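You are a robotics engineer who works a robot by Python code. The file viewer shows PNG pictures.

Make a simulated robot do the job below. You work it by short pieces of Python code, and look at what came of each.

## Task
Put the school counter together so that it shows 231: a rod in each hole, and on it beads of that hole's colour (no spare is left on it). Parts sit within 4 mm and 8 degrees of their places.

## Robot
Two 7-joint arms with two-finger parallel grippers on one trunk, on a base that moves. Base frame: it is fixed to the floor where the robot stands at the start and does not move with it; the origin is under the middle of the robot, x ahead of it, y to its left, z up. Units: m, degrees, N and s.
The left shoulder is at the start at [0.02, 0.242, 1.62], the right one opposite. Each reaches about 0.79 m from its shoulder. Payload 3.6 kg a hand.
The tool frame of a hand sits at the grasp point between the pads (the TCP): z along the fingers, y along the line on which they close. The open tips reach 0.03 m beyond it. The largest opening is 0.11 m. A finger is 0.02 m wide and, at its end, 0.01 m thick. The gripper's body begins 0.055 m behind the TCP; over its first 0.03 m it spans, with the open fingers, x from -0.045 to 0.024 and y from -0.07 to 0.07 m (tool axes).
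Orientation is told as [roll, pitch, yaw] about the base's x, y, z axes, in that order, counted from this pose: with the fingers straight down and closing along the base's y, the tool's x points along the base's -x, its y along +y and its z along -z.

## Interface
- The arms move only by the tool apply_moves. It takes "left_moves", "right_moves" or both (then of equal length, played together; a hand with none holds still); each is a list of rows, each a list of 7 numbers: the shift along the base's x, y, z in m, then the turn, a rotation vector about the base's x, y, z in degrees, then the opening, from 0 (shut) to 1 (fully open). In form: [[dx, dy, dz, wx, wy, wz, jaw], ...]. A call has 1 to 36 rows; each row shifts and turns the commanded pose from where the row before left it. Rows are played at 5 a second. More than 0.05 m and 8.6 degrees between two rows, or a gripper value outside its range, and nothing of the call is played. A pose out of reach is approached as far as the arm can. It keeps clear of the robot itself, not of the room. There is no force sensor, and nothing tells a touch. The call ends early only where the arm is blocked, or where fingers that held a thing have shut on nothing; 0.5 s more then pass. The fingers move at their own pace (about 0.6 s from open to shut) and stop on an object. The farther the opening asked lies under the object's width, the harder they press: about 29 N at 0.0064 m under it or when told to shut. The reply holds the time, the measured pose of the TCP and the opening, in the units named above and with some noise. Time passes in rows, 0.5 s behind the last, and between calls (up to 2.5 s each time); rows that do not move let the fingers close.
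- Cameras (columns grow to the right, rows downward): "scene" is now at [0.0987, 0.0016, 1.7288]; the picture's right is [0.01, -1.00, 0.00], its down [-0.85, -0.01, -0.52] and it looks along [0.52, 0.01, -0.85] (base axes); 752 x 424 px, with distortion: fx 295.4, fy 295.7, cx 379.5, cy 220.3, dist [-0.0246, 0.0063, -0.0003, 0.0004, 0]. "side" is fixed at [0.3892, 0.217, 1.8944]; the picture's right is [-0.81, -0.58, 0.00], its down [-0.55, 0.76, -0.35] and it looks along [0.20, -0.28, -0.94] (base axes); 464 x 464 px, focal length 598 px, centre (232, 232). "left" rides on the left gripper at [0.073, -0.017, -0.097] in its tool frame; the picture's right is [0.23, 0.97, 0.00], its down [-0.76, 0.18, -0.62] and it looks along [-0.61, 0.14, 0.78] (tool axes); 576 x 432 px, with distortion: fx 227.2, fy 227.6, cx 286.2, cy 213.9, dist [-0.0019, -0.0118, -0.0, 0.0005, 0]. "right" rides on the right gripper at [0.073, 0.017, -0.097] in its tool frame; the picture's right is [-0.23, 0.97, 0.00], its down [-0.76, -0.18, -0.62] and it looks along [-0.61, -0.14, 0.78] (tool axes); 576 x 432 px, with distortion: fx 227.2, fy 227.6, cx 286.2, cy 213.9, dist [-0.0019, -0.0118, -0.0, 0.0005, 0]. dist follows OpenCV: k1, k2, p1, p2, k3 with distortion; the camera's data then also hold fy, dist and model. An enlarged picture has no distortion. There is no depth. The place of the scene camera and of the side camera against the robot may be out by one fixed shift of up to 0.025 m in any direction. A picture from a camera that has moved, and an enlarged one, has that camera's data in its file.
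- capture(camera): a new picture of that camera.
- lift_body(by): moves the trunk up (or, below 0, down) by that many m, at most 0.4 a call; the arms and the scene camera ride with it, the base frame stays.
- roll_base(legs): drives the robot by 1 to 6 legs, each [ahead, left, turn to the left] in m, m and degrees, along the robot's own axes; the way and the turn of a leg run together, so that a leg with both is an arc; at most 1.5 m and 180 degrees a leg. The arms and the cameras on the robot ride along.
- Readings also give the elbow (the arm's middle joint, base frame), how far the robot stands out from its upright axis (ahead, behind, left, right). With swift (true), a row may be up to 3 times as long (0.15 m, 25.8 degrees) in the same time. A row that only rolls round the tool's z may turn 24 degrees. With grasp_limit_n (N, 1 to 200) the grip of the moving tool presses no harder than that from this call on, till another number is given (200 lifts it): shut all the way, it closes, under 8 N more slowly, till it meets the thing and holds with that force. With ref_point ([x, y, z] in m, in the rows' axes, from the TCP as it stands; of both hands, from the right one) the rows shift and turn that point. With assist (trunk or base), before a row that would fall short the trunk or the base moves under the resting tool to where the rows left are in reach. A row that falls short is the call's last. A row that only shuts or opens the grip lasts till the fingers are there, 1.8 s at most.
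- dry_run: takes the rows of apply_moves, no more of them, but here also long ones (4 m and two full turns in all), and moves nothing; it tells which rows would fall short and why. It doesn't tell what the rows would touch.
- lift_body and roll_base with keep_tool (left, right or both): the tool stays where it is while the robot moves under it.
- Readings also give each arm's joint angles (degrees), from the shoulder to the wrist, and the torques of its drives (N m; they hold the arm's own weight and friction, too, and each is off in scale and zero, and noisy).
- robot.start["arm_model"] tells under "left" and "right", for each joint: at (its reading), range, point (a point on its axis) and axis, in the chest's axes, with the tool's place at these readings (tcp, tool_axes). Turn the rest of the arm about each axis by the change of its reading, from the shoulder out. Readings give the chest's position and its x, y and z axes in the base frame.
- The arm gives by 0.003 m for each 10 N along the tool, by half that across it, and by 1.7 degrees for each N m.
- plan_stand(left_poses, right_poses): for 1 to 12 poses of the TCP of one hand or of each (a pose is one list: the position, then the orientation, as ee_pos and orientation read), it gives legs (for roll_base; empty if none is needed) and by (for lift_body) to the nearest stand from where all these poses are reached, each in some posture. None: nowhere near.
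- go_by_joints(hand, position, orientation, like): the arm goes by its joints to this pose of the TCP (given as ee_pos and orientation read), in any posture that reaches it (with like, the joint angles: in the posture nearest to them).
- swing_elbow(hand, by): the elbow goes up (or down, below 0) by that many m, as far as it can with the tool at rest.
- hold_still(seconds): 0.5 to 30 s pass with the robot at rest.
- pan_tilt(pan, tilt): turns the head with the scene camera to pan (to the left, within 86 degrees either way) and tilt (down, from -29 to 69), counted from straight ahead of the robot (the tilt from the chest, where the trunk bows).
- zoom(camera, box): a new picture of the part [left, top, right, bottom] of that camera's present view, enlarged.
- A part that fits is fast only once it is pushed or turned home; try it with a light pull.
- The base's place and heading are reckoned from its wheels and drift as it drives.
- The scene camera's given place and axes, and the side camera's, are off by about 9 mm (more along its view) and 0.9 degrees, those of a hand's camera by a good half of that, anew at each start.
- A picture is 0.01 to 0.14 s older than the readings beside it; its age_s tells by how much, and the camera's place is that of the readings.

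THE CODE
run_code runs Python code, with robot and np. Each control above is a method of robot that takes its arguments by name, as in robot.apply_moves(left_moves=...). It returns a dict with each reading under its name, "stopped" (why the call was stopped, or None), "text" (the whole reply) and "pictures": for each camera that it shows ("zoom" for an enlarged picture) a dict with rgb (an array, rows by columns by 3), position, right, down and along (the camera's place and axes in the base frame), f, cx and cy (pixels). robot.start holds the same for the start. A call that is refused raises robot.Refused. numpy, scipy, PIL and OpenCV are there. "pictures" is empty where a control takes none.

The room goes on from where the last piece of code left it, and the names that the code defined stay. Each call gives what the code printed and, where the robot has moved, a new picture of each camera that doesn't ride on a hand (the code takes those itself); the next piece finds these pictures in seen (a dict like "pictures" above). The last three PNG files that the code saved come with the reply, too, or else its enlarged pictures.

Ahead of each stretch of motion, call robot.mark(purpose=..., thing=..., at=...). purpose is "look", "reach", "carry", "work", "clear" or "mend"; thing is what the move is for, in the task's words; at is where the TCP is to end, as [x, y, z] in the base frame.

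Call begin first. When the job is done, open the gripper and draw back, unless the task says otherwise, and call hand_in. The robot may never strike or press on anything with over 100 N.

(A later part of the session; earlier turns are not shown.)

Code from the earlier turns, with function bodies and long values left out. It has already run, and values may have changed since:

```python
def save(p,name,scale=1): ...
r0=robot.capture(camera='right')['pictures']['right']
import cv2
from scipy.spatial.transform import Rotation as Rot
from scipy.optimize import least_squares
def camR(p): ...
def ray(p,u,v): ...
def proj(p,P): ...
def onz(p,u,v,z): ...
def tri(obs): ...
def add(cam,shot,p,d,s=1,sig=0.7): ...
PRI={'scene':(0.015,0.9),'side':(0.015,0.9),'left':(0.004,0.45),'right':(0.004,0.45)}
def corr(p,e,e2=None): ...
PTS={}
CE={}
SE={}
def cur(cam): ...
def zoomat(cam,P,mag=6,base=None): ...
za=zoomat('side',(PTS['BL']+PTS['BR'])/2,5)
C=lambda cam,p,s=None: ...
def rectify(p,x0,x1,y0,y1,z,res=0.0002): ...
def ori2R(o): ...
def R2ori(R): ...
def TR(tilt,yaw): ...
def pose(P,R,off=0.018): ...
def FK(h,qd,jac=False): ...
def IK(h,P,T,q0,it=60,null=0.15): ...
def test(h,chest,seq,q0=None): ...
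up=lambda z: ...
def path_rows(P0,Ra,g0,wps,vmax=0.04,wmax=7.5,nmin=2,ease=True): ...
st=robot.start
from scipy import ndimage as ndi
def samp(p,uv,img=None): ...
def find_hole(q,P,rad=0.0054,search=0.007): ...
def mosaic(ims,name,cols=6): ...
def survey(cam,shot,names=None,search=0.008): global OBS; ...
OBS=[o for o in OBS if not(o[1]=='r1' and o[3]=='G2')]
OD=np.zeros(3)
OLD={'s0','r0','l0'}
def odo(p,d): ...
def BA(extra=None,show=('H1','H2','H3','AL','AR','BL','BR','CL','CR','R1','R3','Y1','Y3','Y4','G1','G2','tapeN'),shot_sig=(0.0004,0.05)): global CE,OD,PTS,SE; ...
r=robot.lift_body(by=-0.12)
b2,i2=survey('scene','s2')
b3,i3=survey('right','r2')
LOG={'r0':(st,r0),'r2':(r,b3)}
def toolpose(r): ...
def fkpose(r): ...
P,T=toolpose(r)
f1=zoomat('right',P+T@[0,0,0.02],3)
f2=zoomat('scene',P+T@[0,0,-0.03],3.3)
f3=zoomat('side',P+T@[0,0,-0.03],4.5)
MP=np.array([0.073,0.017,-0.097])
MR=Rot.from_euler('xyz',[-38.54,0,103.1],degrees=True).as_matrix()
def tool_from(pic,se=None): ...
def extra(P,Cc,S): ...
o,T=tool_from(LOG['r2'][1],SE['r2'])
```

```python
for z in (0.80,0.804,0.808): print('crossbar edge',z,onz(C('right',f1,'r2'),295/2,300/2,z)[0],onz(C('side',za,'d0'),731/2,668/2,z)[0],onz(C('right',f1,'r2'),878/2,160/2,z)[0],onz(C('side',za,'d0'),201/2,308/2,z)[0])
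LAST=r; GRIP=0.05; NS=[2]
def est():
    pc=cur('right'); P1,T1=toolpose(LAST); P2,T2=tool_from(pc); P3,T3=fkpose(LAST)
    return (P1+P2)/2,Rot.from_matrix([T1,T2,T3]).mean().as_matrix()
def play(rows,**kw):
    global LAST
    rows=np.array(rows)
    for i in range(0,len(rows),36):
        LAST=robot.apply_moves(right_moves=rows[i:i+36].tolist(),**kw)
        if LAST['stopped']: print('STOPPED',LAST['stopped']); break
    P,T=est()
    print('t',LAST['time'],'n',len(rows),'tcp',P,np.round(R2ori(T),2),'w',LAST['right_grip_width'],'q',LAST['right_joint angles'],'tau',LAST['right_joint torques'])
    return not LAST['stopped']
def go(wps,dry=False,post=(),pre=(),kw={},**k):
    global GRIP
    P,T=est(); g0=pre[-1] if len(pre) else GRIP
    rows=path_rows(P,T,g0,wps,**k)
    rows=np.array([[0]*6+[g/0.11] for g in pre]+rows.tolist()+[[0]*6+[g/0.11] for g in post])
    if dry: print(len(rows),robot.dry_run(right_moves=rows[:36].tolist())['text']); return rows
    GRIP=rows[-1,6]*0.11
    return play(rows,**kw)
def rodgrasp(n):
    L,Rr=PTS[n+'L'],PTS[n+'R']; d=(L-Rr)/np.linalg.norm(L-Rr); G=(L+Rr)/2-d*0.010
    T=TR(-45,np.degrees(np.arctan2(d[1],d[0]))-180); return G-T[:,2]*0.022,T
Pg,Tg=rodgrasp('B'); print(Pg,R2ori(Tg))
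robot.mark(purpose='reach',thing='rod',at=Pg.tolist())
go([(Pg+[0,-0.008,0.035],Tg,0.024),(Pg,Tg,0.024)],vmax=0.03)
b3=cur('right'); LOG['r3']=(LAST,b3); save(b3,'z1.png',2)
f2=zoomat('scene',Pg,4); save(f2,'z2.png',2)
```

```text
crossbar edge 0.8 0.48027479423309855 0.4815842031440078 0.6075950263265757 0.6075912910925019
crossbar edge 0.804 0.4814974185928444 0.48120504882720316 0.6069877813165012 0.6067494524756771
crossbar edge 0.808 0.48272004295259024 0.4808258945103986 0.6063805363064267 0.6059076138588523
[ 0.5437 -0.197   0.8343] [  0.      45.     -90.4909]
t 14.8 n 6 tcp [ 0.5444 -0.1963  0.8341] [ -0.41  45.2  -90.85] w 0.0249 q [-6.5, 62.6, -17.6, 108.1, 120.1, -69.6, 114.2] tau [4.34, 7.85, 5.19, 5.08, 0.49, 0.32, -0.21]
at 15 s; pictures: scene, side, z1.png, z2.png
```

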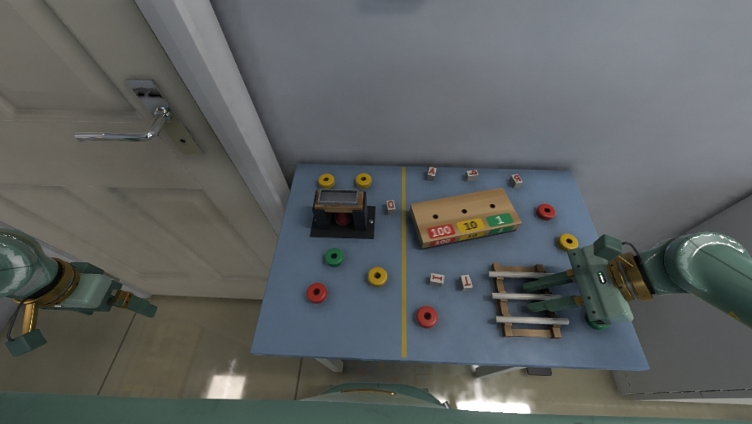

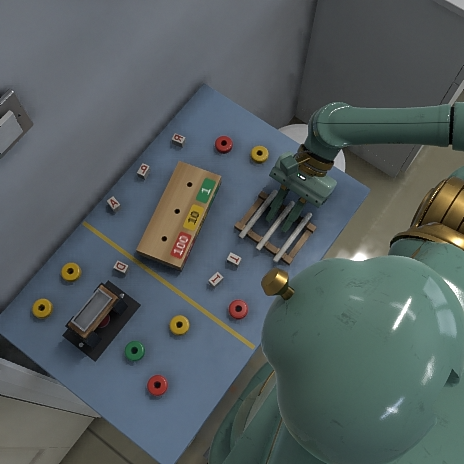

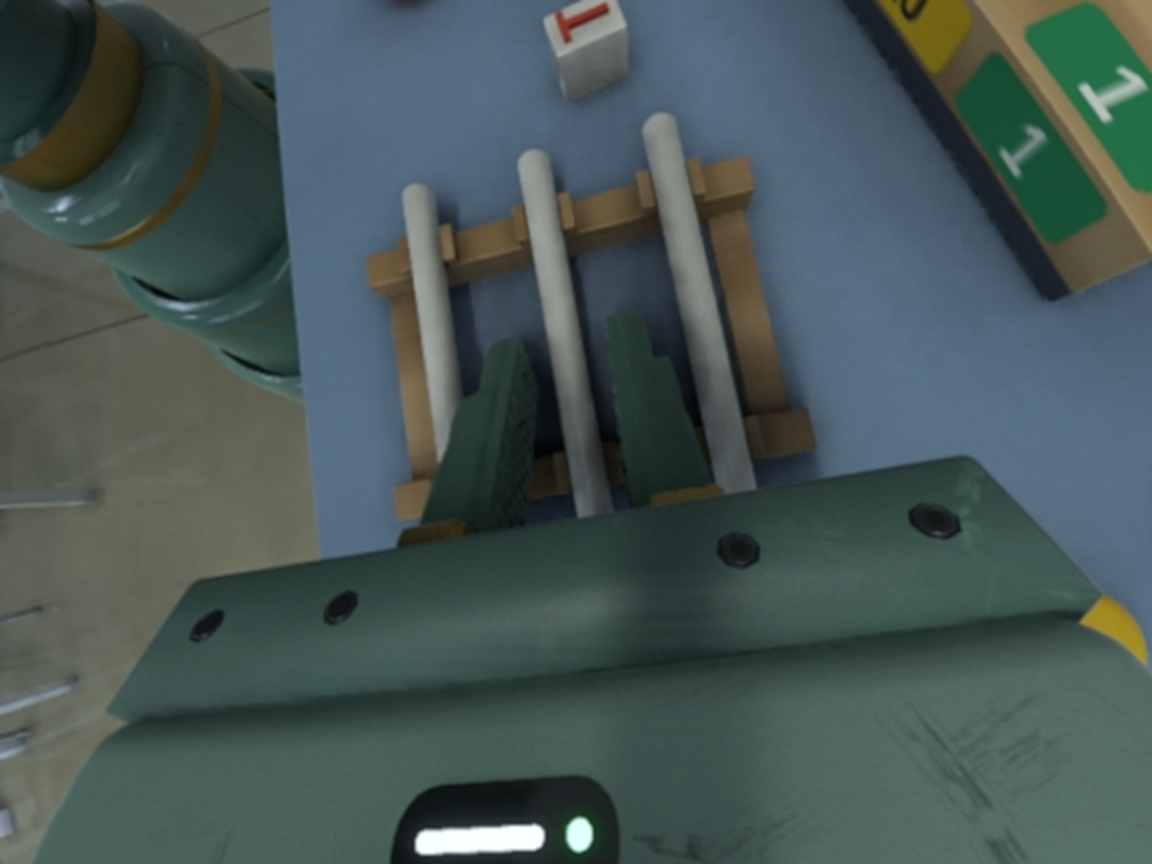

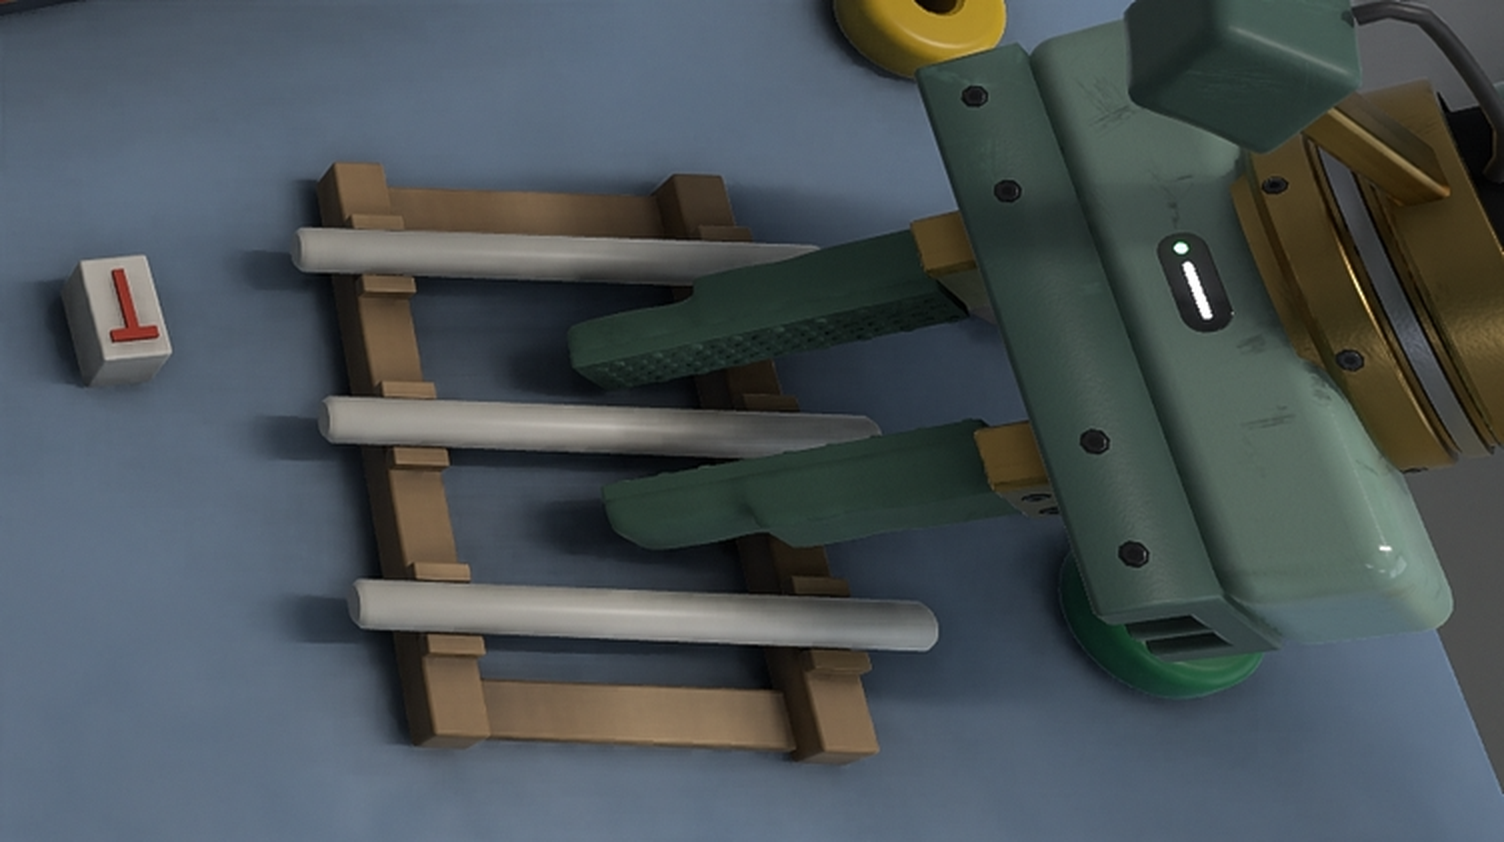

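```python
Pc,Tc=est(); tip_t=(PTS['BL']-Pc)@Tc; dir_t=((PTS['BL']-PTS['BR'])/np.linalg.norm(PTS['BL']-PTS['BR']))@Tc; print(tip_t,dir_t)
zpre=zoomat('right',PTS['BL']+[0,-0.025,0],3)
play([[0]*7,[0]*7]); GRIP=0
zpost=zoomat('right',PTS['BL']+[0,-0.025,0],3); save(np.hstack([zpre['rgb'],zpost['rgb']]),'z1.png',1.5)
def trace(rows,pts):
    P,T=est()
    for rw in rows:
        P=P+rw[:3]; T=Rot.from_rotvec(np.radians(rw[3:6])).as_matrix()@T
        print(np.round(P,3),*[np.round(P+T@np.array(p),3) for p in pts])
TI=TR(45,18); tip0=tip_t*[1,0,1]
Ph=PTS['H1']+up(0.012)-TI@tip0
def slerp(A,B,s): return Rot.from_rotvec(Rot.from_matrix(B@A.T).as_rotvec()*s).as_matrix()@A
def carry_wps(Pc,Tc,Ph,TI):
    a=Pc+up(0.035); b=Ph+up(0.015)
    return [(a,Tc,0),((a+b)/2+up(0.035),slerp(Tc,TI,0.5),0),(b,TI,0),(Ph,TI,0)]
rows=go(carry_wps(Pc,Tc,Ph,TI),dry=True); trace(rows,[tip0,MP,[0,0,-0.19]])
```

```text
[ 0.0485 -0.0008  0.0707] [ 0.7045 -0.0011  0.7097]
t 15.6 n 2 tcp [ 0.5429 -0.1964  0.8338] [ -0.46  45.21 -90.92] w 0.0086 q [-6.7, 62.6, -17.5, 108.2, 120.0, -69.5, 114.2] tau [3.91, 8.31, 5.35, 5.53, 0.57, 0.3, -0.15]
25 every row is in reach
[ 0.543 -0.196  0.846] [ 0.544 -0.112  0.831] [ 0.561 -0.214  0.967] [ 0.543 -0.331  0.98 ]
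[ 0.545 -0.196  0.87 ] [ 0.545 -0.112  0.854] [ 0.562 -0.214  0.99 ] [ 0.544 -0.331  1.004]
[ 0.547 -0.195  0.882] [ 0.547 -0.11   0.866] [ 0.563 -0.211  1.003] [ 0.547 -0.328  1.018]
[ 0.552 -0.19   0.894] [ 0.548 -0.107  0.875] [ 0.563 -0.202  1.015] [ 0.551 -0.32   1.033]
[ 0.557 -0.184  0.904] [ 0.55  -0.102  0.882] [ 0.563 -0.19   1.026] [ 0.556 -0.307  1.049]
[ 0.563 -0.176  0.913] [ 0.552 -0.095  0.886] [ 0.56  -0.176  1.036] [ 0.561 -0.292  1.064]
[ 0.571 -0.167  0.921] [ 0.555 -0.089  0.887] [ 0.557 -0.159  1.043] [ 0.565 -0.273  1.078]
[ 0.578 -0.156  0.927] [ 0.559 -0.083  0.888] [ 0.553 -0.143  1.047] [ 0.568 -0.253  1.09 ]
[ 0.586 -0.146  0.933] [ 0.564 -0.077  0.886] [ 0.549 -0.128  1.048] [ 0.57  -0.233  1.101]
[ 0.594 -0.135  0.937] [ 0.571 -0.072  0.884] [ 0.546 -0.114  1.047] [ 0.57  -0.214  1.108]
[ 0.602 -0.125  0.94 ] [ 0.578 -0.066  0.882] [ 0.543 -0.102  1.045] [ 0.569 -0.196  1.113]
[ 0.609 -0.116  0.942] [ 0.586 -0.062  0.879] [ 0.54  -0.092  1.04 ] [ 0.568 -0.18   1.115]
[ 0.616 -0.107  0.942] [ 0.594 -0.057  0.876] [ 0.539 -0.084  1.035] [ 0.566 -0.167  1.116]
[ 0.623 -0.098  0.943] [ 0.604 -0.053  0.872] [ 0.538 -0.075  1.028] [ 0.565 -0.153  1.115]
[ 0.631 -0.088  0.943] [ 0.615 -0.049  0.869] [ 0.537 -0.068  1.019] [ 0.562 -0.138  1.113]
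[ 0.64  -0.077  0.944] [ 0.627 -0.045  0.865] [ 0.538 -0.061  1.009] [ 0.56  -0.123  1.11 ]
[ 0.649 -0.066  0.944] [ 0.64  -0.04   0.863] [ 0.54  -0.056  0.999] [ 0.557 -0.109  1.105]
[ 0.657 -0.056  0.944] [ 0.654 -0.036  0.861] [ 0.543 -0.053  0.989] [ 0.555 -0.096  1.099]
[ 0.664 -0.047  0.944] [ 0.667 -0.032  0.86 ] [ 0.547 -0.05   0.98 ] [ 0.553 -0.086  1.094]
[ 0.671 -0.039  0.945] [ 0.678 -0.028  0.86 ] [ 0.552 -0.049  0.972] [ 0.553 -0.079  1.088]
[ 0.676 -0.032  0.945] [ 0.687 -0.025  0.86 ] [ 0.556 -0.048  0.967] [ 0.552 -0.073  1.084]
[ 0.679 -0.028  0.945] [ 0.693 -0.023  0.86 ] [ 0.56  -0.048  0.963] [ 0.553 -0.069  1.08 ]
[ 0.68  -0.027  0.945] [ 0.695 -0.022  0.861] [ 0.561 -0.048  0.962] [ 0.553 -0.068  1.079]
[ 0.68  -0.027  0.936] [ 0.695 -0.022  0.852] [ 0.561 -0.048  0.953] [ 0.553 -0.068  1.07 ]
[ 0.68  -0.027  0.93 ] [ 0.695 -0.022  0.846] [ 0.561 -0.048  0.947] [ 0.553 -0.068  1.064]
at 16 s; pictures: scene, side, z1.png
```

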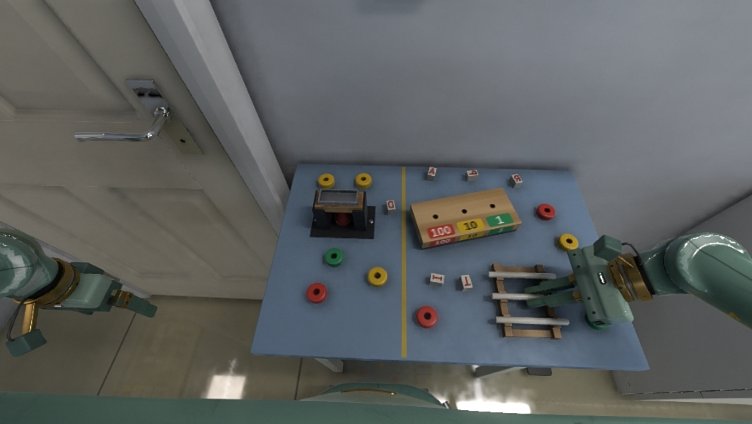

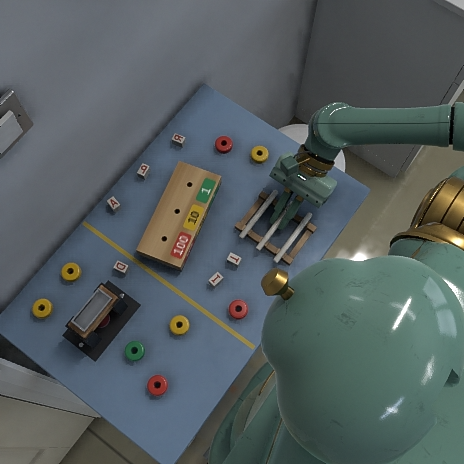

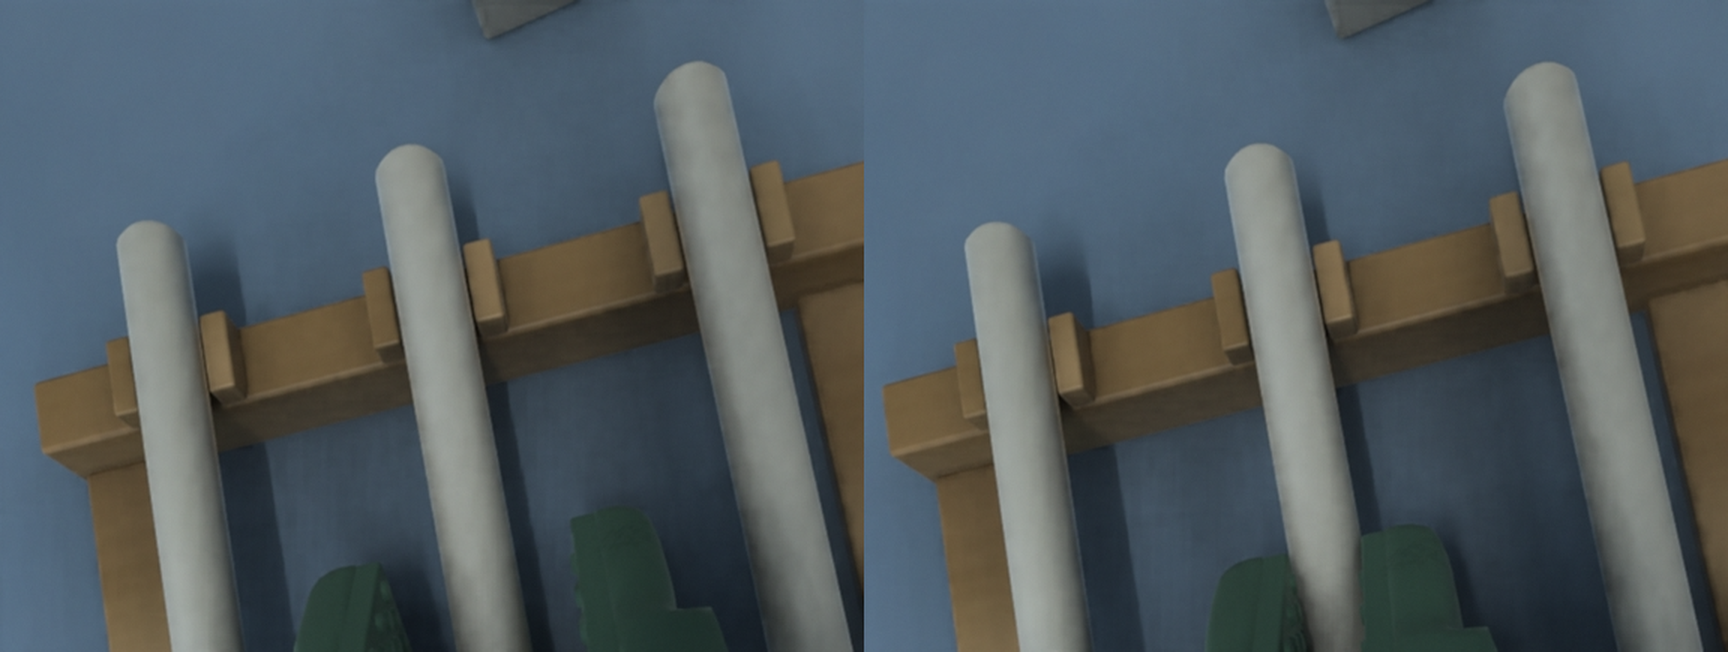

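```python
robot.mark(purpose='carry',thing='rod',at=(Ph-up(0.035)).tolist())
go(carry_wps(Pc,Tc,Ph,TI))
b3,i3=survey('right','r4'); LOG['r4']=(LAST,b3)
b2,i2=survey('scene','s4',['H1','H2','H3','Y3','R3','Y4','G1','Y1','R2'])
save(b3,'z1.png',2); mosaic(i3+i2,'z3.png',8)
Pq=PTS['H1']+up(0.02)
h1=zoomat('right',Pq,4);h2=zoomat('scene',Pq,6);h3=zoomat('side',Pq,6)
def trio(a,b,c,name='z2.png',s=1.3): save(np.hstack([a['rgb'][:421],b['rgb'][:421,166:586],c['rgb'][21:442]]),name,s)
trio(h1,h2,h3)
```

```text
t 21.2 n 25 tcp [ 0.6809 -0.0277  0.9292] [ -0.36 -45.2   18.62] w 0.0086 q [33.7, 38.1, -56.5, 128.2, 37.9, -90.7, 76.6] tau [7.01, 2.45, 4.82, 6.62, -0.77, 0.28, -0.21]
r4 H1 d=[-0.1  0.4] r=5.41; H2 d=[0.3 0.3] r=5.43; H3 d=[ 0.7 -0.1] r=5.45; Y2(x) d=[ 2.4 -6.2] r=5.57; Y3(x) d=[0.4 1. ] r=5.16
s4 H1(x) d=[-6.3  3.4] r=5.35; H2(x) d=[-0.2  7.6] r=5.04; H3(x) d=[-5.1 -4.6] r=5.56; Y3 d=[-0.   0.2] r=5.64; R3(x) d=[-2.2 -5.5] r=5.84; Y4(x) d=[-7.3 -0.6] r=5.51; G1 d=[0.2 0.2] r=5.73; Y1 d=[0.2 0.2] r=5.61; R2 d=[0.1 0.2] r=5.62
at 21 s; pictures: scene, side, z1.png, z3.png, z2.png
```

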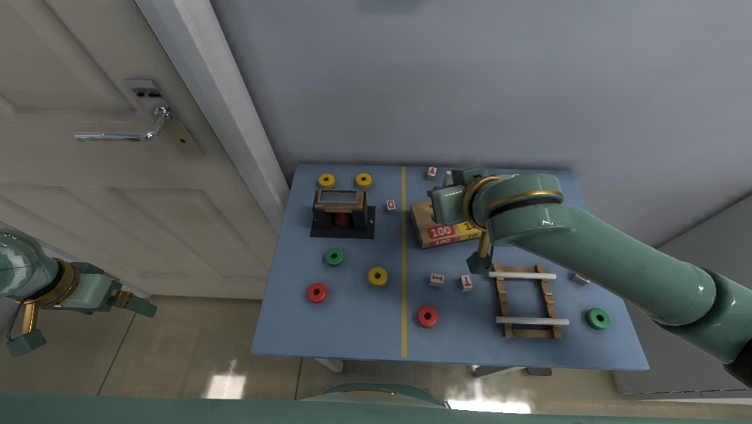

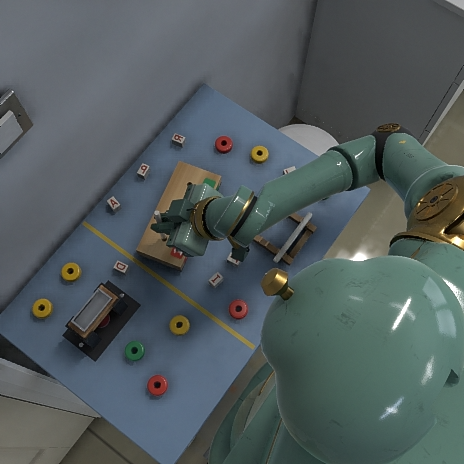

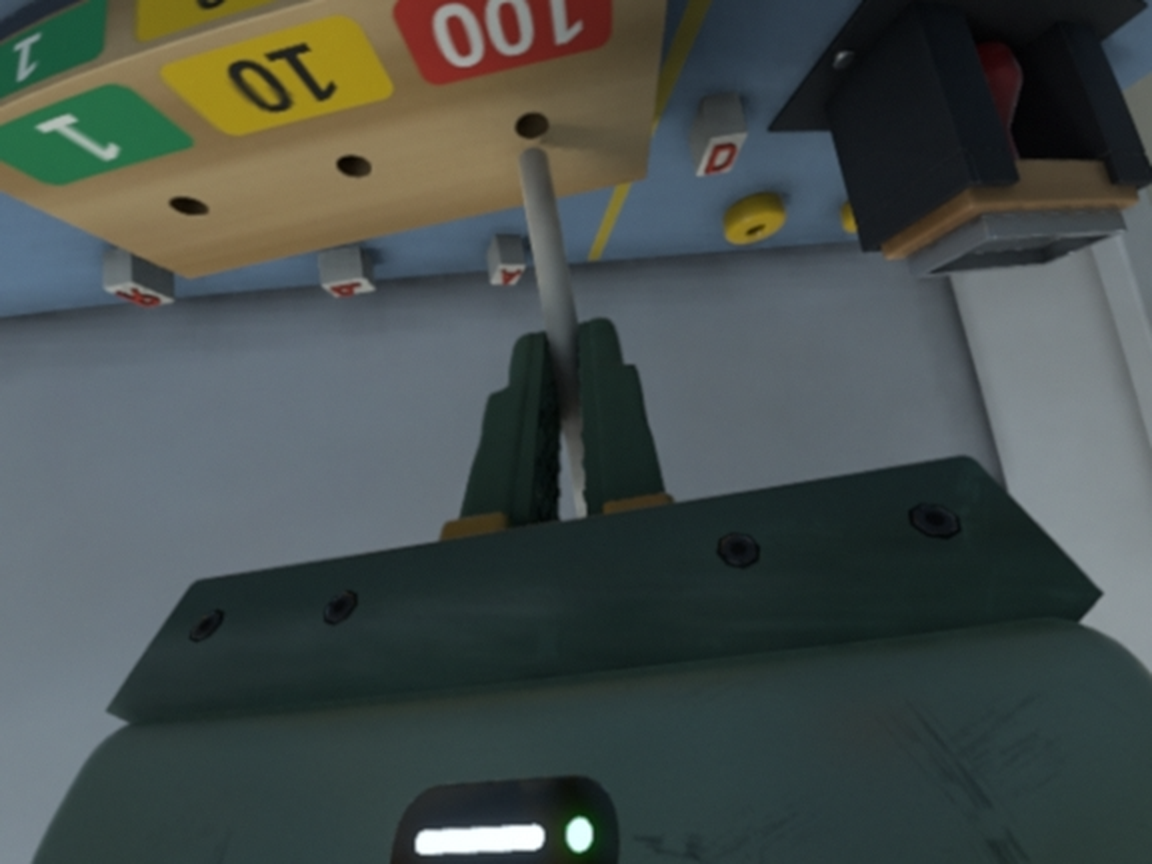

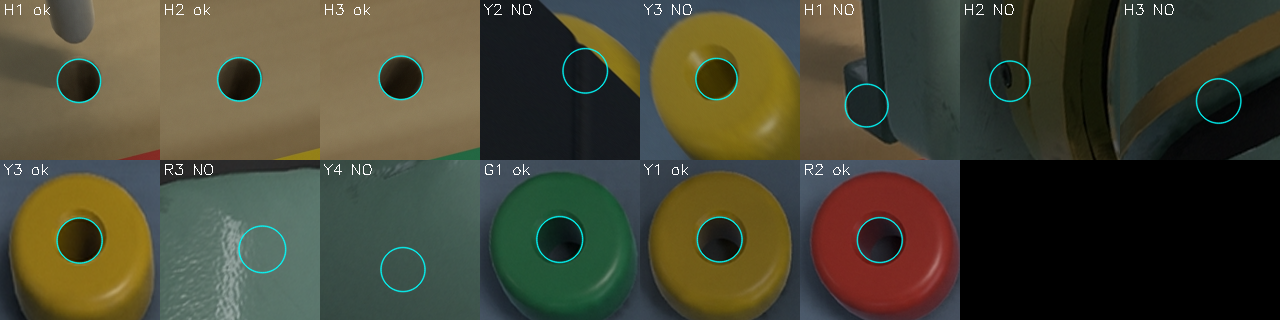

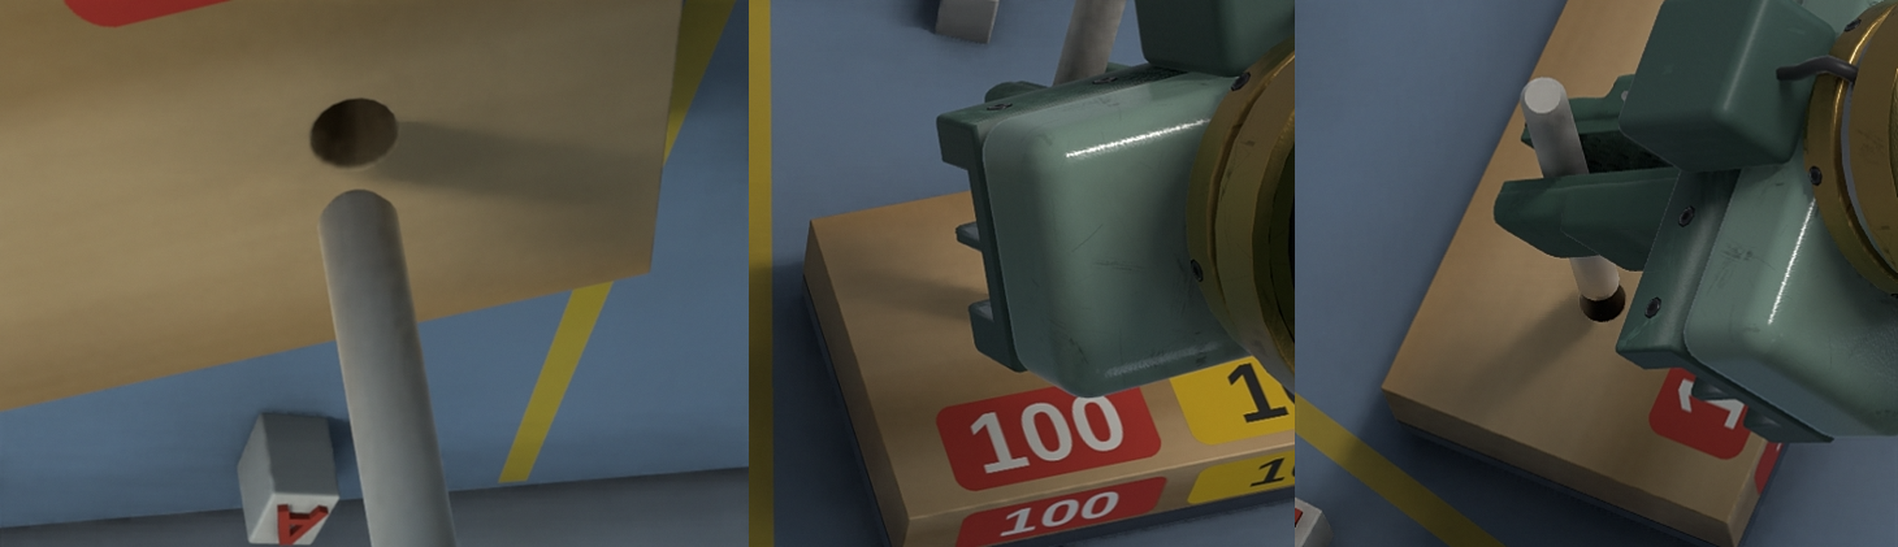

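```python
BA(extra,show=('H1','H2','H3'))
def rod_scan(q,base,hs,half=0.011,rad=0.005,mx=0.004):
    base=np.array(base); v=base-q['position']; n=np.array([-v[1],v[0],0]); n/=np.linalg.norm(n)
    s=np.arange(-half,half+1e-9,0.0001); X=base+hs[:,None,None]*np.array([0,0,1.])+s[None,:,None]*n
    uv=proj(q,X.reshape(-1,3)).reshape(len(hs),len(s),2); im=samp(q,uv); H,W=q['rgb'].shape[:2]
    ins=((uv>1)&(uv<[W-1,H-1])).all((1,2))
    g=np.linalg.norm(ndi.gaussian_filter(im,(1.5,2.5,0),order=(0,1,0)),axis=2); out=[]; k=int(round(rad/0.0001)); gm=ndi.maximum_filter1d(g,5,axis=1)
    for i in np.where(ins)[0]:
        sc=np.sqrt(gm[i,:-2*k]*gm[i,2*k:]); sc[abs(s[k:-k])>mx]=0; j=sc.argmax()
        a=j-5+g[i,j-5:j+6].argmax(); b=j+2*k-5+g[i,j+2*k-5:j+2*k+6].argmax()
        out.append((hs[i],(s[a]+s[b])/2,s[b]-s[a],sc[j],i,a,b))
    return n,np.array(out).reshape(-1,7),im.astype('u1')
def fit_rod(views,base,h0=0.012,h1=0.13,name='z2.png',thr=0.8,prior=0.002):
    hs=np.arange(h1,h0,-0.0005); A=[];y=[];ims=[];tag=[]
    for vi,(q,rng) in enumerate(views):
        n,o,im=rod_scan(q,base,hs); m=(o[:,3]>thr)&(abs(o[:,2]-0.0101)<0.00055)
        if rng: m&=np.any([(o[:,0]>a)&(o[:,0]<b) for a,b in rng],0)
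        o=o[m]
        for h,c,w,sc,i,a,b in o:
            A.append([n[0],n[1],n[0]*h,n[1]*h]);y.append(c);tag.append(vi); im[int(i),int(a)]=im[int(i),int(b)]=(255,0,0)
        im[::2,110]=(0,255,0); ims.append(np.repeat(im,3,0))
        if len(o)>3: print('view',vi,'n',n[:2],'cnt',len(o),'h',o[:,0].min().round(3),o[:,0].max().round(3),'w',np.median(o[:,2]).round(5),'off',(np.median(o[:,1])*1000).round(2))
    A=np.array(A);y=np.array(y)
    f=least_squares(lambda x:np.r_[(A@x-y)/0.0003,x[:2]/prior,x[2:]/0.02],np.zeros(4),loss='cauchy',f_scale=0.6,x_scale=[1e-3,1e-3,1e-2,1e-2])
    print('offset mm',f.x[:2]*1000,'lean deg',np.degrees(f.x[2:]),'medres mm',np.median(abs(A@f.x-y))*1000)
    save(np.hstack(ims),name); return f.x
def rodviews(base,shot,sshot,hm=0.06):
    P=np.array(base)
    return [(C('right',zoomat('right',P+up(0.035),2.5),shot),None),(C('side',zoomat('side',P+up(hm),6),'d0'),None),(C('scene',zoomat('scene',P+up(hm),5),sshot),None)]
V=rodviews(PTS['H1'],'r4','s4'); x=fit_rod(V,PTS['H1'])
o,T=tool_from(LOG['r4'][1],SE['r4']); print('kin tip',(o+T@tip0-PTS['H1'])*1000,T@dir_t,R2ori(T))
```

```text
cost 42.2 435 odo [-0.0036 -0.0017 -0.0007]
H1 [ 0.6953 -0.0218  0.8335] [0.48 0.41 0.56]
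H2 [ 0.7096 -0.08    0.8336] [0.45 0.37 0.56]
H3 [ 0.7239 -0.1382  0.8337] [0.45 0.37 0.57]
scene [15.845  15.9244  8.6358] [ 0.4972 -0.9194 -0.633 ] sd [1.05 0.97 0.91] [0.07 0.08 0.09]
right [0.4127 1.1758 3.2121] [-0.4655  0.0195  0.5835] sd [0.16 0.44 0.47] [0.07 0.07 0.08]
view 0 n [-0.1999  0.9798] cnt 120 h 0.018 0.088 w 0.0099 off -1.45
view 1 n [0.5863 0.8101] cnt 146 h 0.012 0.13 w 0.01 off -0.55
view 2 n [0.2907 0.9568] cnt 133 h 0.012 0.13 w 0.01 off -1.2
offset mm [ 0.9917 -1.0736] lean deg [ 0.1245 -0.2896] medres mm 0.12326410670270298
kin tip [ 0.9801 -1.0926 11.3665] [ 0.0093 -0.0026 -1.    ] [ -0.3491 -45.2486  18.6012]
at 21 s; pictures: z2.png
```

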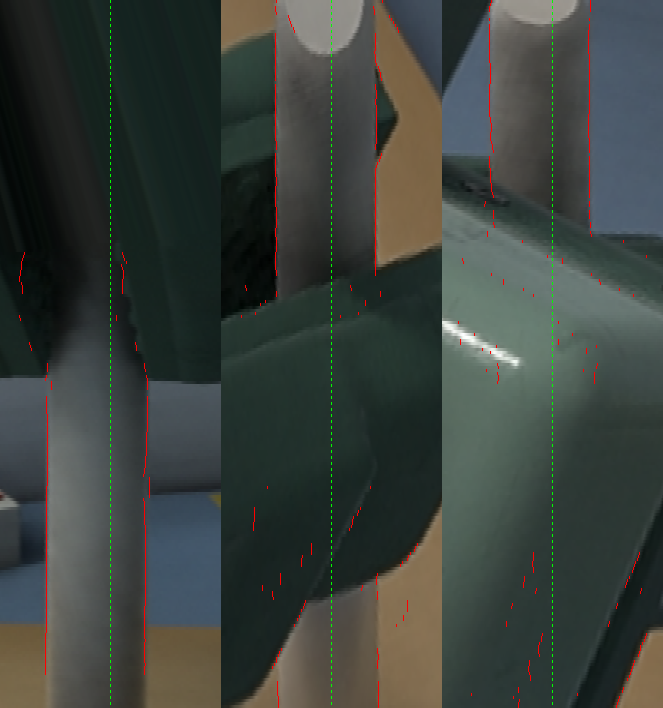

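```python
def force(r,r0):
    P,T,J,pt=FK('right',r['right_joint angles'],True); A=np.array(r['chest axes']).T
    dt=np.array(r['right_joint torques'])-np.array(r0['right_joint torques']); w=1/np.array([.4,.4,.2,.3,.08,.08,.08])
    M=np.vstack([J.T*w[:,None],np.c_[np.zeros((3,3)),np.eye(3)/0.3]])
    F=np.linalg.lstsq(M,np.r_[-dt*w,0,0,0],rcond=None)[0]; return np.round(A@F[:3],1)
SN=[4]
def locate(names=('H1','H2','H3'),quiet=False):
    """hand pose from the holes seen by the hand camera"""
    SN[0]+=1; k='r%d'%SN[0]; b,ims=survey('right',k,list(names),search=0.004); LOG[k]=(LAST,b)
    ob=[o for o in OBS if o[1]==k]; Pm,Tm=toolpose(LAST); Tf=fkpose(LAST)[1]
    def f(e):
        r=[]
        for o in ob: r+=list((proj(corr(o[2],CE['right'],e),PTS[o[3]])[0]-o[4:6])/o[6])
        P,T=tool_from(b,e)
        return np.r_[r,e[:3]/6e-4,e[3:]/np.radians(.08),(P-Pm)/6e-4,Rot.from_matrix(T@Tm.T).as_rotvec()/np.radians(.12),Rot.from_matrix(T@Tf.T).as_rotvec()/np.radians(.15)]
    SE[k]=least_squares(f,np.zeros(6),x_scale=1e-3,loss='soft_l1',f_scale=2).x
    return k,*tool_from(b,SE[k])
def mv(*steps,g=None,**kw):
    global GRIP
    if g is not None: GRIP=g
    return play([[s[0]/1e3,s[1]/1e3,s[2]/1e3]+(list(s[3:6]) if len(s)>3 else [0,0,0])+[GRIP/0.11] for s in steps],**kw)
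mv((-1.0,1.1,-6),(0,0,-3))
k,o,T=locate(('H2','H3')); print('kin tip',(o+T@tip0-PTS['H1'])*1000)
V=rodviews(PTS['H1'],k,'s4'); x=fit_rod([(V[0][0],[(0.006,0.06)]),(V[1][0],[(0.004,0.02),(0.075,0.12)]),(V[2][0],[(0.095,0.12)])],PTS['H1'],h0=0.004)
REF=LAST
save(np.hstack([zoomat('right',PTS['H1'],6)['rgb'],V[1][0]['rgb'][:432]]),'z1.png',1.5)
```

```text
t 22.1 n 2 tcp [ 0.6798 -0.0255  0.9208] [ -0.24 -45.19  18.46] w 0.0086 q [32.9, 37.8, -57.1, 127.3, 36.0, -89.3, 76.4] tau [7.39, 2.22, 4.88, 7.11, -0.61, 0.14, -0.12]
r5 H2 d=[-0.8  0.3] r=5.37; H3 d=[-0.9  0.3] r=5.39
kin tip [-0.0676  0.9011  2.8285]
view 0 n [-0.1841  0.9829] cnt 86 h 0.017 0.06 w 0.01 off 0.7
view 1 n [0.5863 0.8101] cnt 104 h 0.004 0.119 w 0.0101 off -0.15
view 2 n [0.291  0.9567] cnt 39 h 0.095 0.118 w 0.01 off 0.3
offset mm [-0.3408  0.502 ] lean deg [-0.4792  0.0942] medres mm 0.03357799195408736
Traceback (most recent call last):
  File "code22", line 27, in <module>
    save(np.hstack([zoomat('right',PTS['H1'],6)['rgb'],V[1][0]['rgb'][:432]]),'z1.png',1.5)
         ~~~~~~~~~^^^^^^^^^^^^^^^^^^^^^^^^^^^^^^^^^^^^^^^^^^^^^^^^^^^^^^^^^^^
ValueError: all the input array dimensions except for the concatenation axis must match exactly, but along dimension 0, the array at index 0 has size 435 and the array at index 1 has size 432
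at 22 s; pictures: scene, side, z2.png
```

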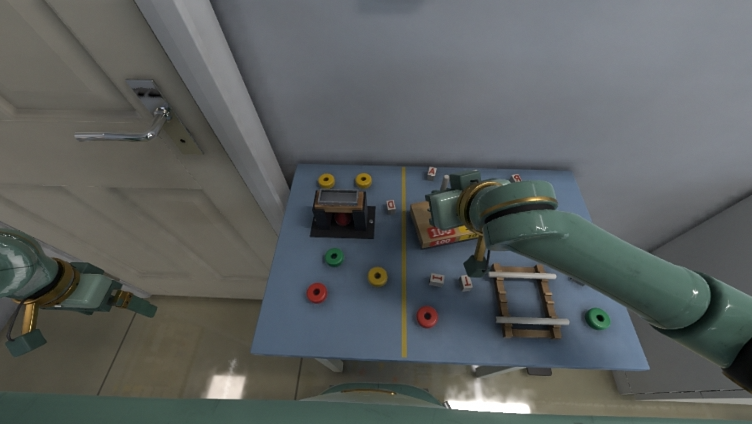

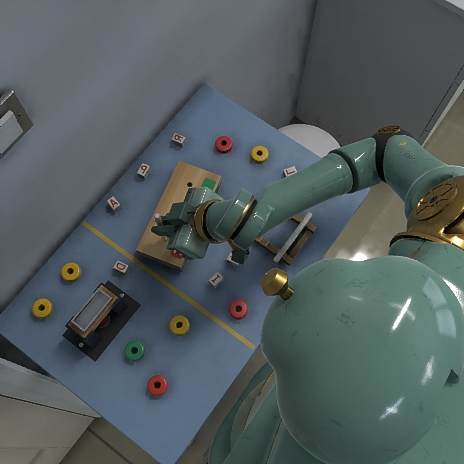

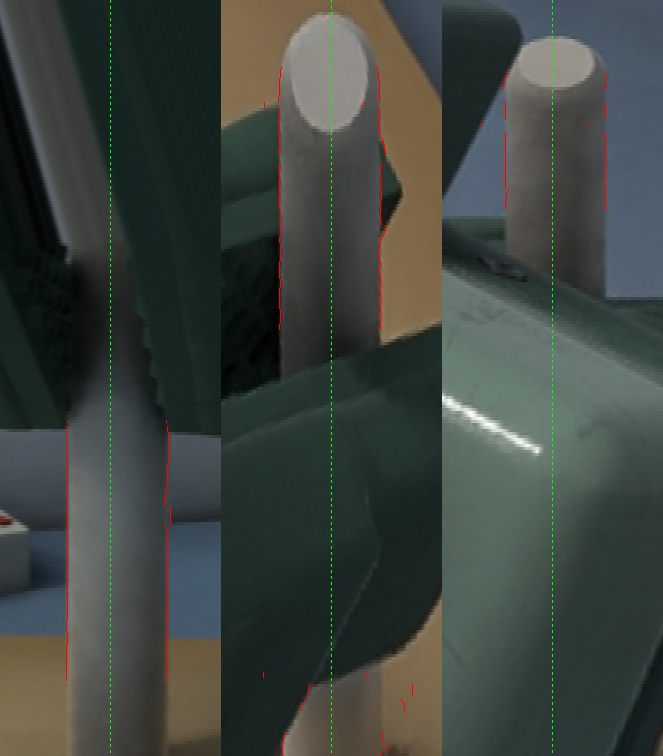

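```python
def side_by(ps,name='z1.png',s=1.3): save(np.hstack([p['rgb'][:420] for p in ps]),name,s)
robot.mark(purpose='work',thing='rod',at=(Ph-up(0.037)).tolist())
mv((0.3,-0.5,-3),(0,0,-5),(0,0,-6),(0,0,-5))
k,o,T=locate(('H2','H3')); print('kin tip',(o+T@tip0-PTS['H1'])*1000,'F',force(LAST,REF))
side_by([zoomat('right',PTS['H1']+up(0.02),3),zoomat('side',PTS['H1']+up(0.05),6)])
```

```text
t 23.4 n 4 tcp [ 0.6811 -0.0267  0.9009] [ -0.39 -45.13  18.6 ] w 0.0086 q [31.4, 37.8, -58.2, 124.7, 32.2, -85.1, 75.2] tau [6.58, 2.39, 4.51, 7.43, -0.75, 0.23, -0.09]
r6 H2 d=[0.3 0. ] r=5.35; H3 d=[0.3 0.1] r=5.37
kin tip [  0.7678  -0.2317 -17.0362] F [1.9 0.3 0.7]
at 23 s; pictures: scene, side, z1.png
```

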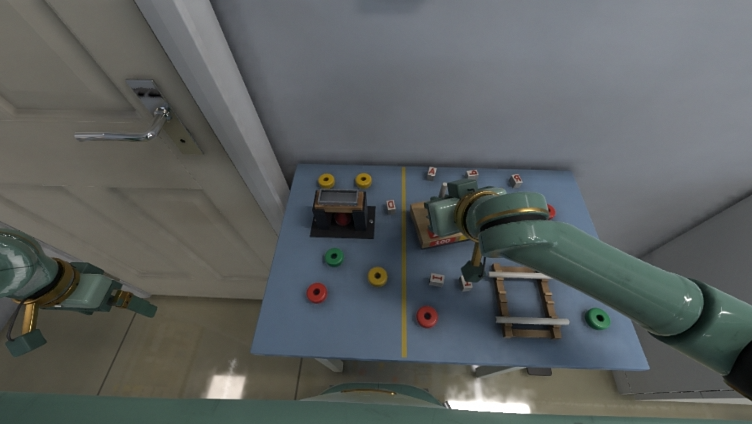

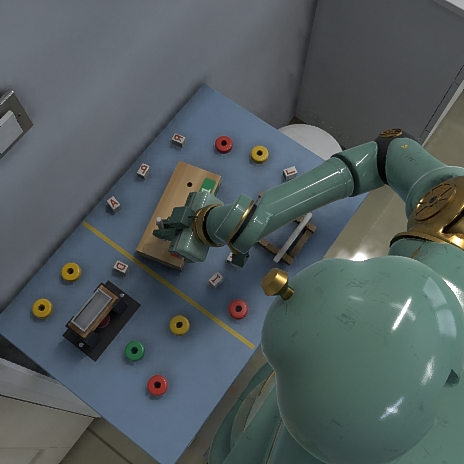

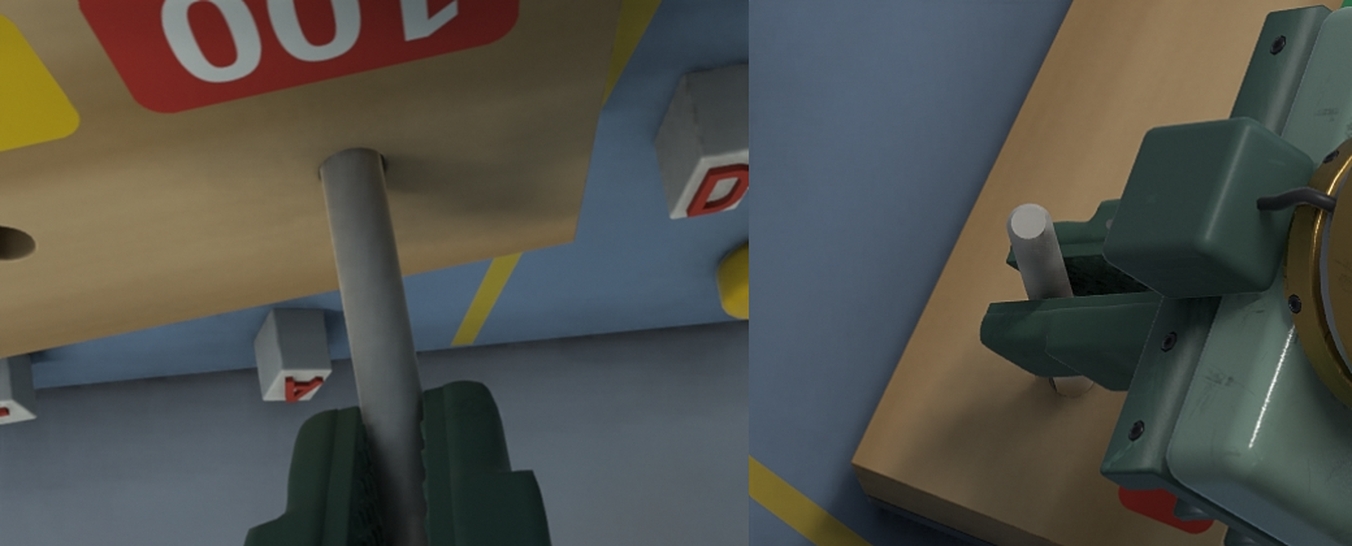

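```python
for i in range(4):
    mv((0,0,-3),(0,0,-1.5)) if i==0 else mv((0,0,-3.5))
    k,o,T=locate(('H2','H3')); F=force(LAST,REF); print('kin tip',(o+T@tip0-PTS['H1'])*1000,'F',F)
    if F[2]>6 or LAST['stopped']: break
side_by([zoomat('right',PTS['H1']+up(0.02),3),zoomat('side',PTS['H1']+up(0.05),6)])
V=rodviews(PTS['H1'],k,'s4'); x=fit_rod([(V[0][0],[(0.006,0.03)]),(V[1][0],[(0.06,0.095)]),(V[2][0],[(0.075,0.095)])],PTS['H1'],h0=0.0,h1=0.12)
```

```text
t 24.1 n 2 tcp [ 0.6808 -0.0267  0.8968] [ -0.33 -45.22  18.59] w 0.0086 q [31.1, 37.8, -58.4, 124.2, 31.4, -84.3, 75.1] tau [6.61, 2.15, 4.33, 7.45, -0.52, 0.28, -0.11]
r7 H2 d=[-0.6 -0.1] r=5.34; H3 d=[-0.5  0.1] r=5.37
kin tip [  0.6817   0.2003 -20.9515] F [ 1.8 -0.1  0.5]
t 24.7 n 1 tcp [ 0.681  -0.0259  0.8957] [ -0.44 -45.33  18.61] w 0.0086 q [30.9, 37.6, -58.5, 123.8, 30.8, -83.9, 75.0] tau [5.22, 2.44, 3.41, 5.15, -0.11, 0.34, -0.16]
r8 H2 d=[ 1.5 -0.6] r=5.40; H3 d=[ 1.4 -0.9] r=5.41
kin tip [  0.6952   0.672  -22.5348] F [-2.6 -1.6  7.4]
view 0 n [-0.1856  0.9826] cnt 37 h 0.012 0.03 w 0.01 off 0.4
view 1 n [0.5863 0.8101] cnt 62 h 0.06 0.094 w 0.0101 off 0.05
view 2 n [0.29  0.957] cnt 26 h 0.075 0.09 w 0.01 off 0.5
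offset mm [0.0862 0.2316] lean deg [-0.7449  0.3897] medres mm 0.0329920944120322
at 25 s; pictures: scene, side, z1.png, z2.png
```

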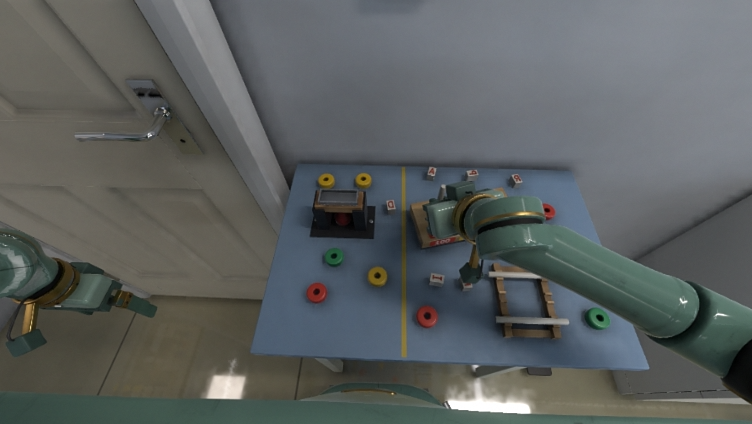

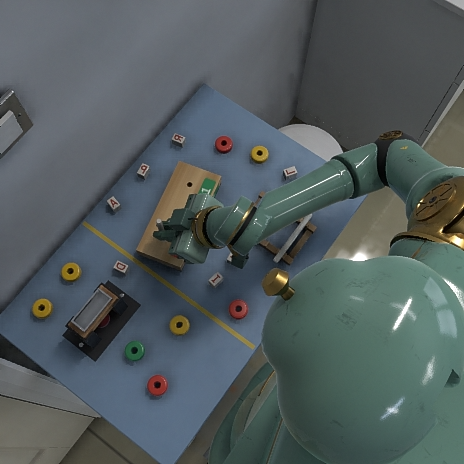

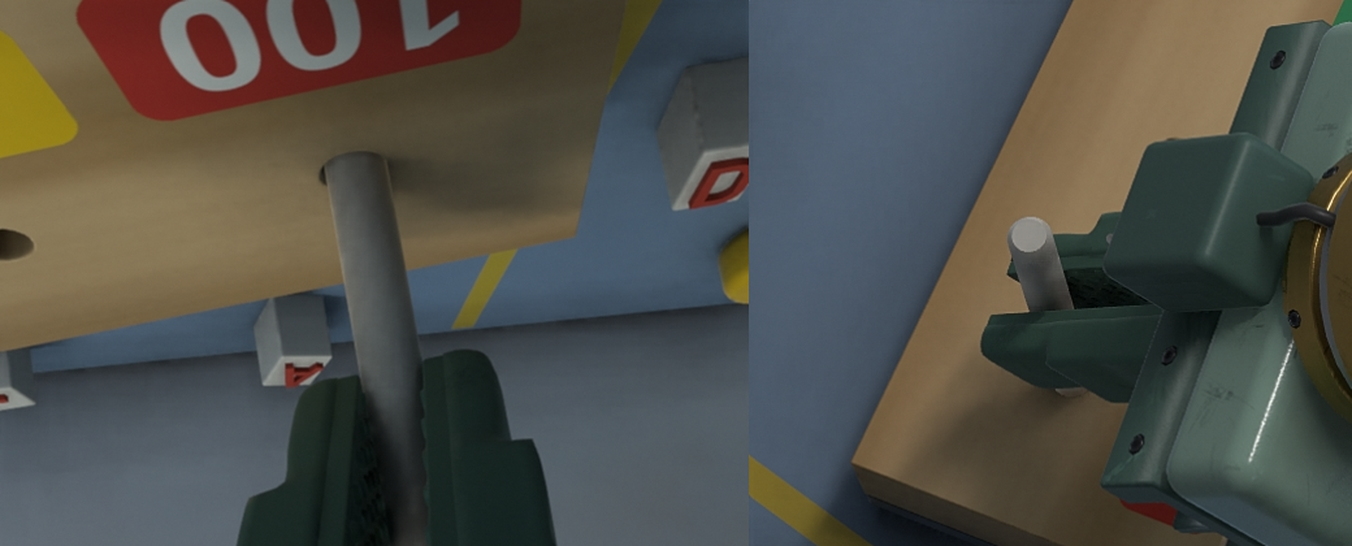

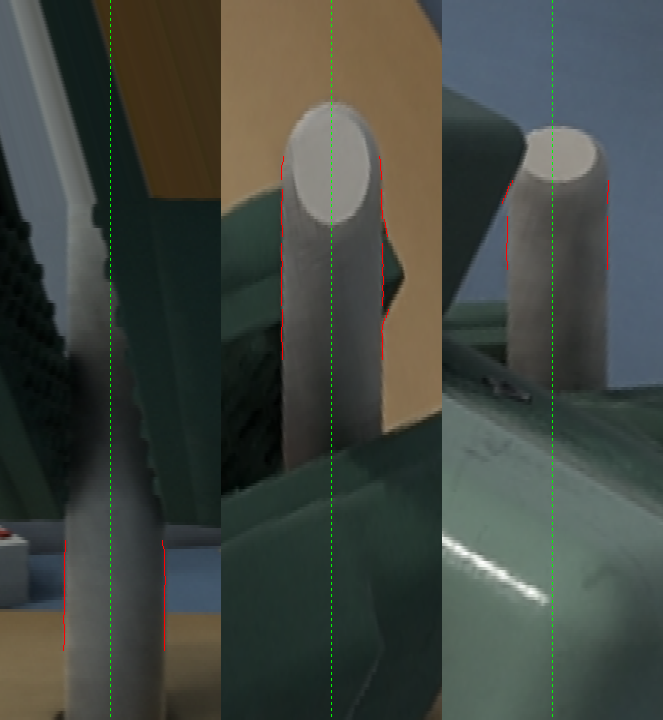

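```python
def find_top(q,P,rad=0.0038,search=0.009):
    im,xs,ys=rectify(q,P[0]-0.016,P[0]+0.016,P[1]-0.016,P[1]+0.016,P[2],0.0002); im=im[:160,:160].copy()
    g=im.astype('f4').min(2); k=np.hypot(*np.mgrid[-30:31,-30:31])*0.0002
    ring=(k>rad+0.0002)&(k<rad+0.0018); disc=k<rad-0.0002
    s=cv2.filter2D(g,-1,disc/disc.sum()-ring/ring.sum()); s[np.hypot(*np.mgrid[-80:80,-80:80])*0.0002>search]=-1e9
    i,j=np.unravel_index(s.argmax(),s.shape); c=np.array([xs[i],ys[j]])
    G=ndi.gaussian_filter(q['rgb'].astype('f4').mean(2),0.5); th=np.linspace(0,2*np.pi,60,endpoint=False); D=np.c_[np.cos(th),np.sin(th)]
    off=np.stack(np.meshgrid(*[np.arange(-0.0012,0.00121,0.0001)]*2),-1).reshape(-1,2)
    def val(rr):
        X=(c+off[:,None]+D[None]*rr).reshape(-1,2); return samp(q,proj(q,np.c_[X,np.full(len(X),P[2])]),G).reshape(len(off),-1)
    sc=np.tanh((val(rad-0.00025)-val(rad+0.00025))/20).mean(1); c=c+off[sc.argmax()]
    cv2.circle(im,(int((ys[0]-c[1])/0.0002*16),int((xs[0]-c[0])/0.0002*16)),int(rad/0.0002*16),(255,0,0),1,cv2.LINE_AA,4)
    return np.r_[c,P[2]],sc.max(),im
def rodtop(P,name='z3.png',sshot='s4'):
    ob=[];ims=[]
    for cam,sh in(('side','d0'),('scene',sshot)):
        z=zoomat(cam,P,6)
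        if cam=='scene' and np.linalg.norm(z['position']-SCN['position'])<0.003:
            z=dict(z,**{k:SCN[k] for k in('position','right','down','along')})
        q=C(cam,z,sh); c,sc,im=find_top(q,np.array(P)); ob.append((q,*proj(q,c)[0])); ims.append(im); print(' ',cam,c,round(sc,2),end='')
    X,e=tri(ob); print(' top',X,'miss',round(e[0]*2000,2)); mosaic(ims,name); return X
SCN=b2
X=rodtop(PTS['H1']+up(0.096))
mv((0,-0.3,-2),(0,-0.2,-2))
k,o,T=locate(('H2','H3')); F=force(LAST,REF); print('kin tip',(o+T@tip0-PTS['H1'])*1000,'F',F)
X=rodtop(PTS['H1']+up(0.096))
```

```text
side [ 0.6943 -0.0212  0.9295] 0.64  scene [ 0.6946 -0.0206  0.9295] 0.92 top [ 0.694  -0.0208  0.9303] miss 0.59
t 25.3 n 2 tcp [ 0.68   -0.0254  0.8949] [ -0.23 -45.75  18.52] w 0.0086 q [30.7, 37.9, -58.5, 123.8, 30.2, -83.0, 74.9] tau [3.44, 3.46, 1.87, 2.52, 0.56, -0.04, -0.21]
r9 H2 d=[-1.6  1.5] r=5.33; H3 d=[-1.6  1.8] r=5.38
kin tip [  0.6839   0.7622 -22.6672] F [-4.8 -1.5 14.3]
  side [ 0.6938 -0.0218  0.9295] 0.66  scene [ 0.6942 -0.0217  0.9295] 0.92 top [ 0.6935 -0.0216  0.9304] miss 0.1
at 25 s; pictures: scene, side, z3.png
```

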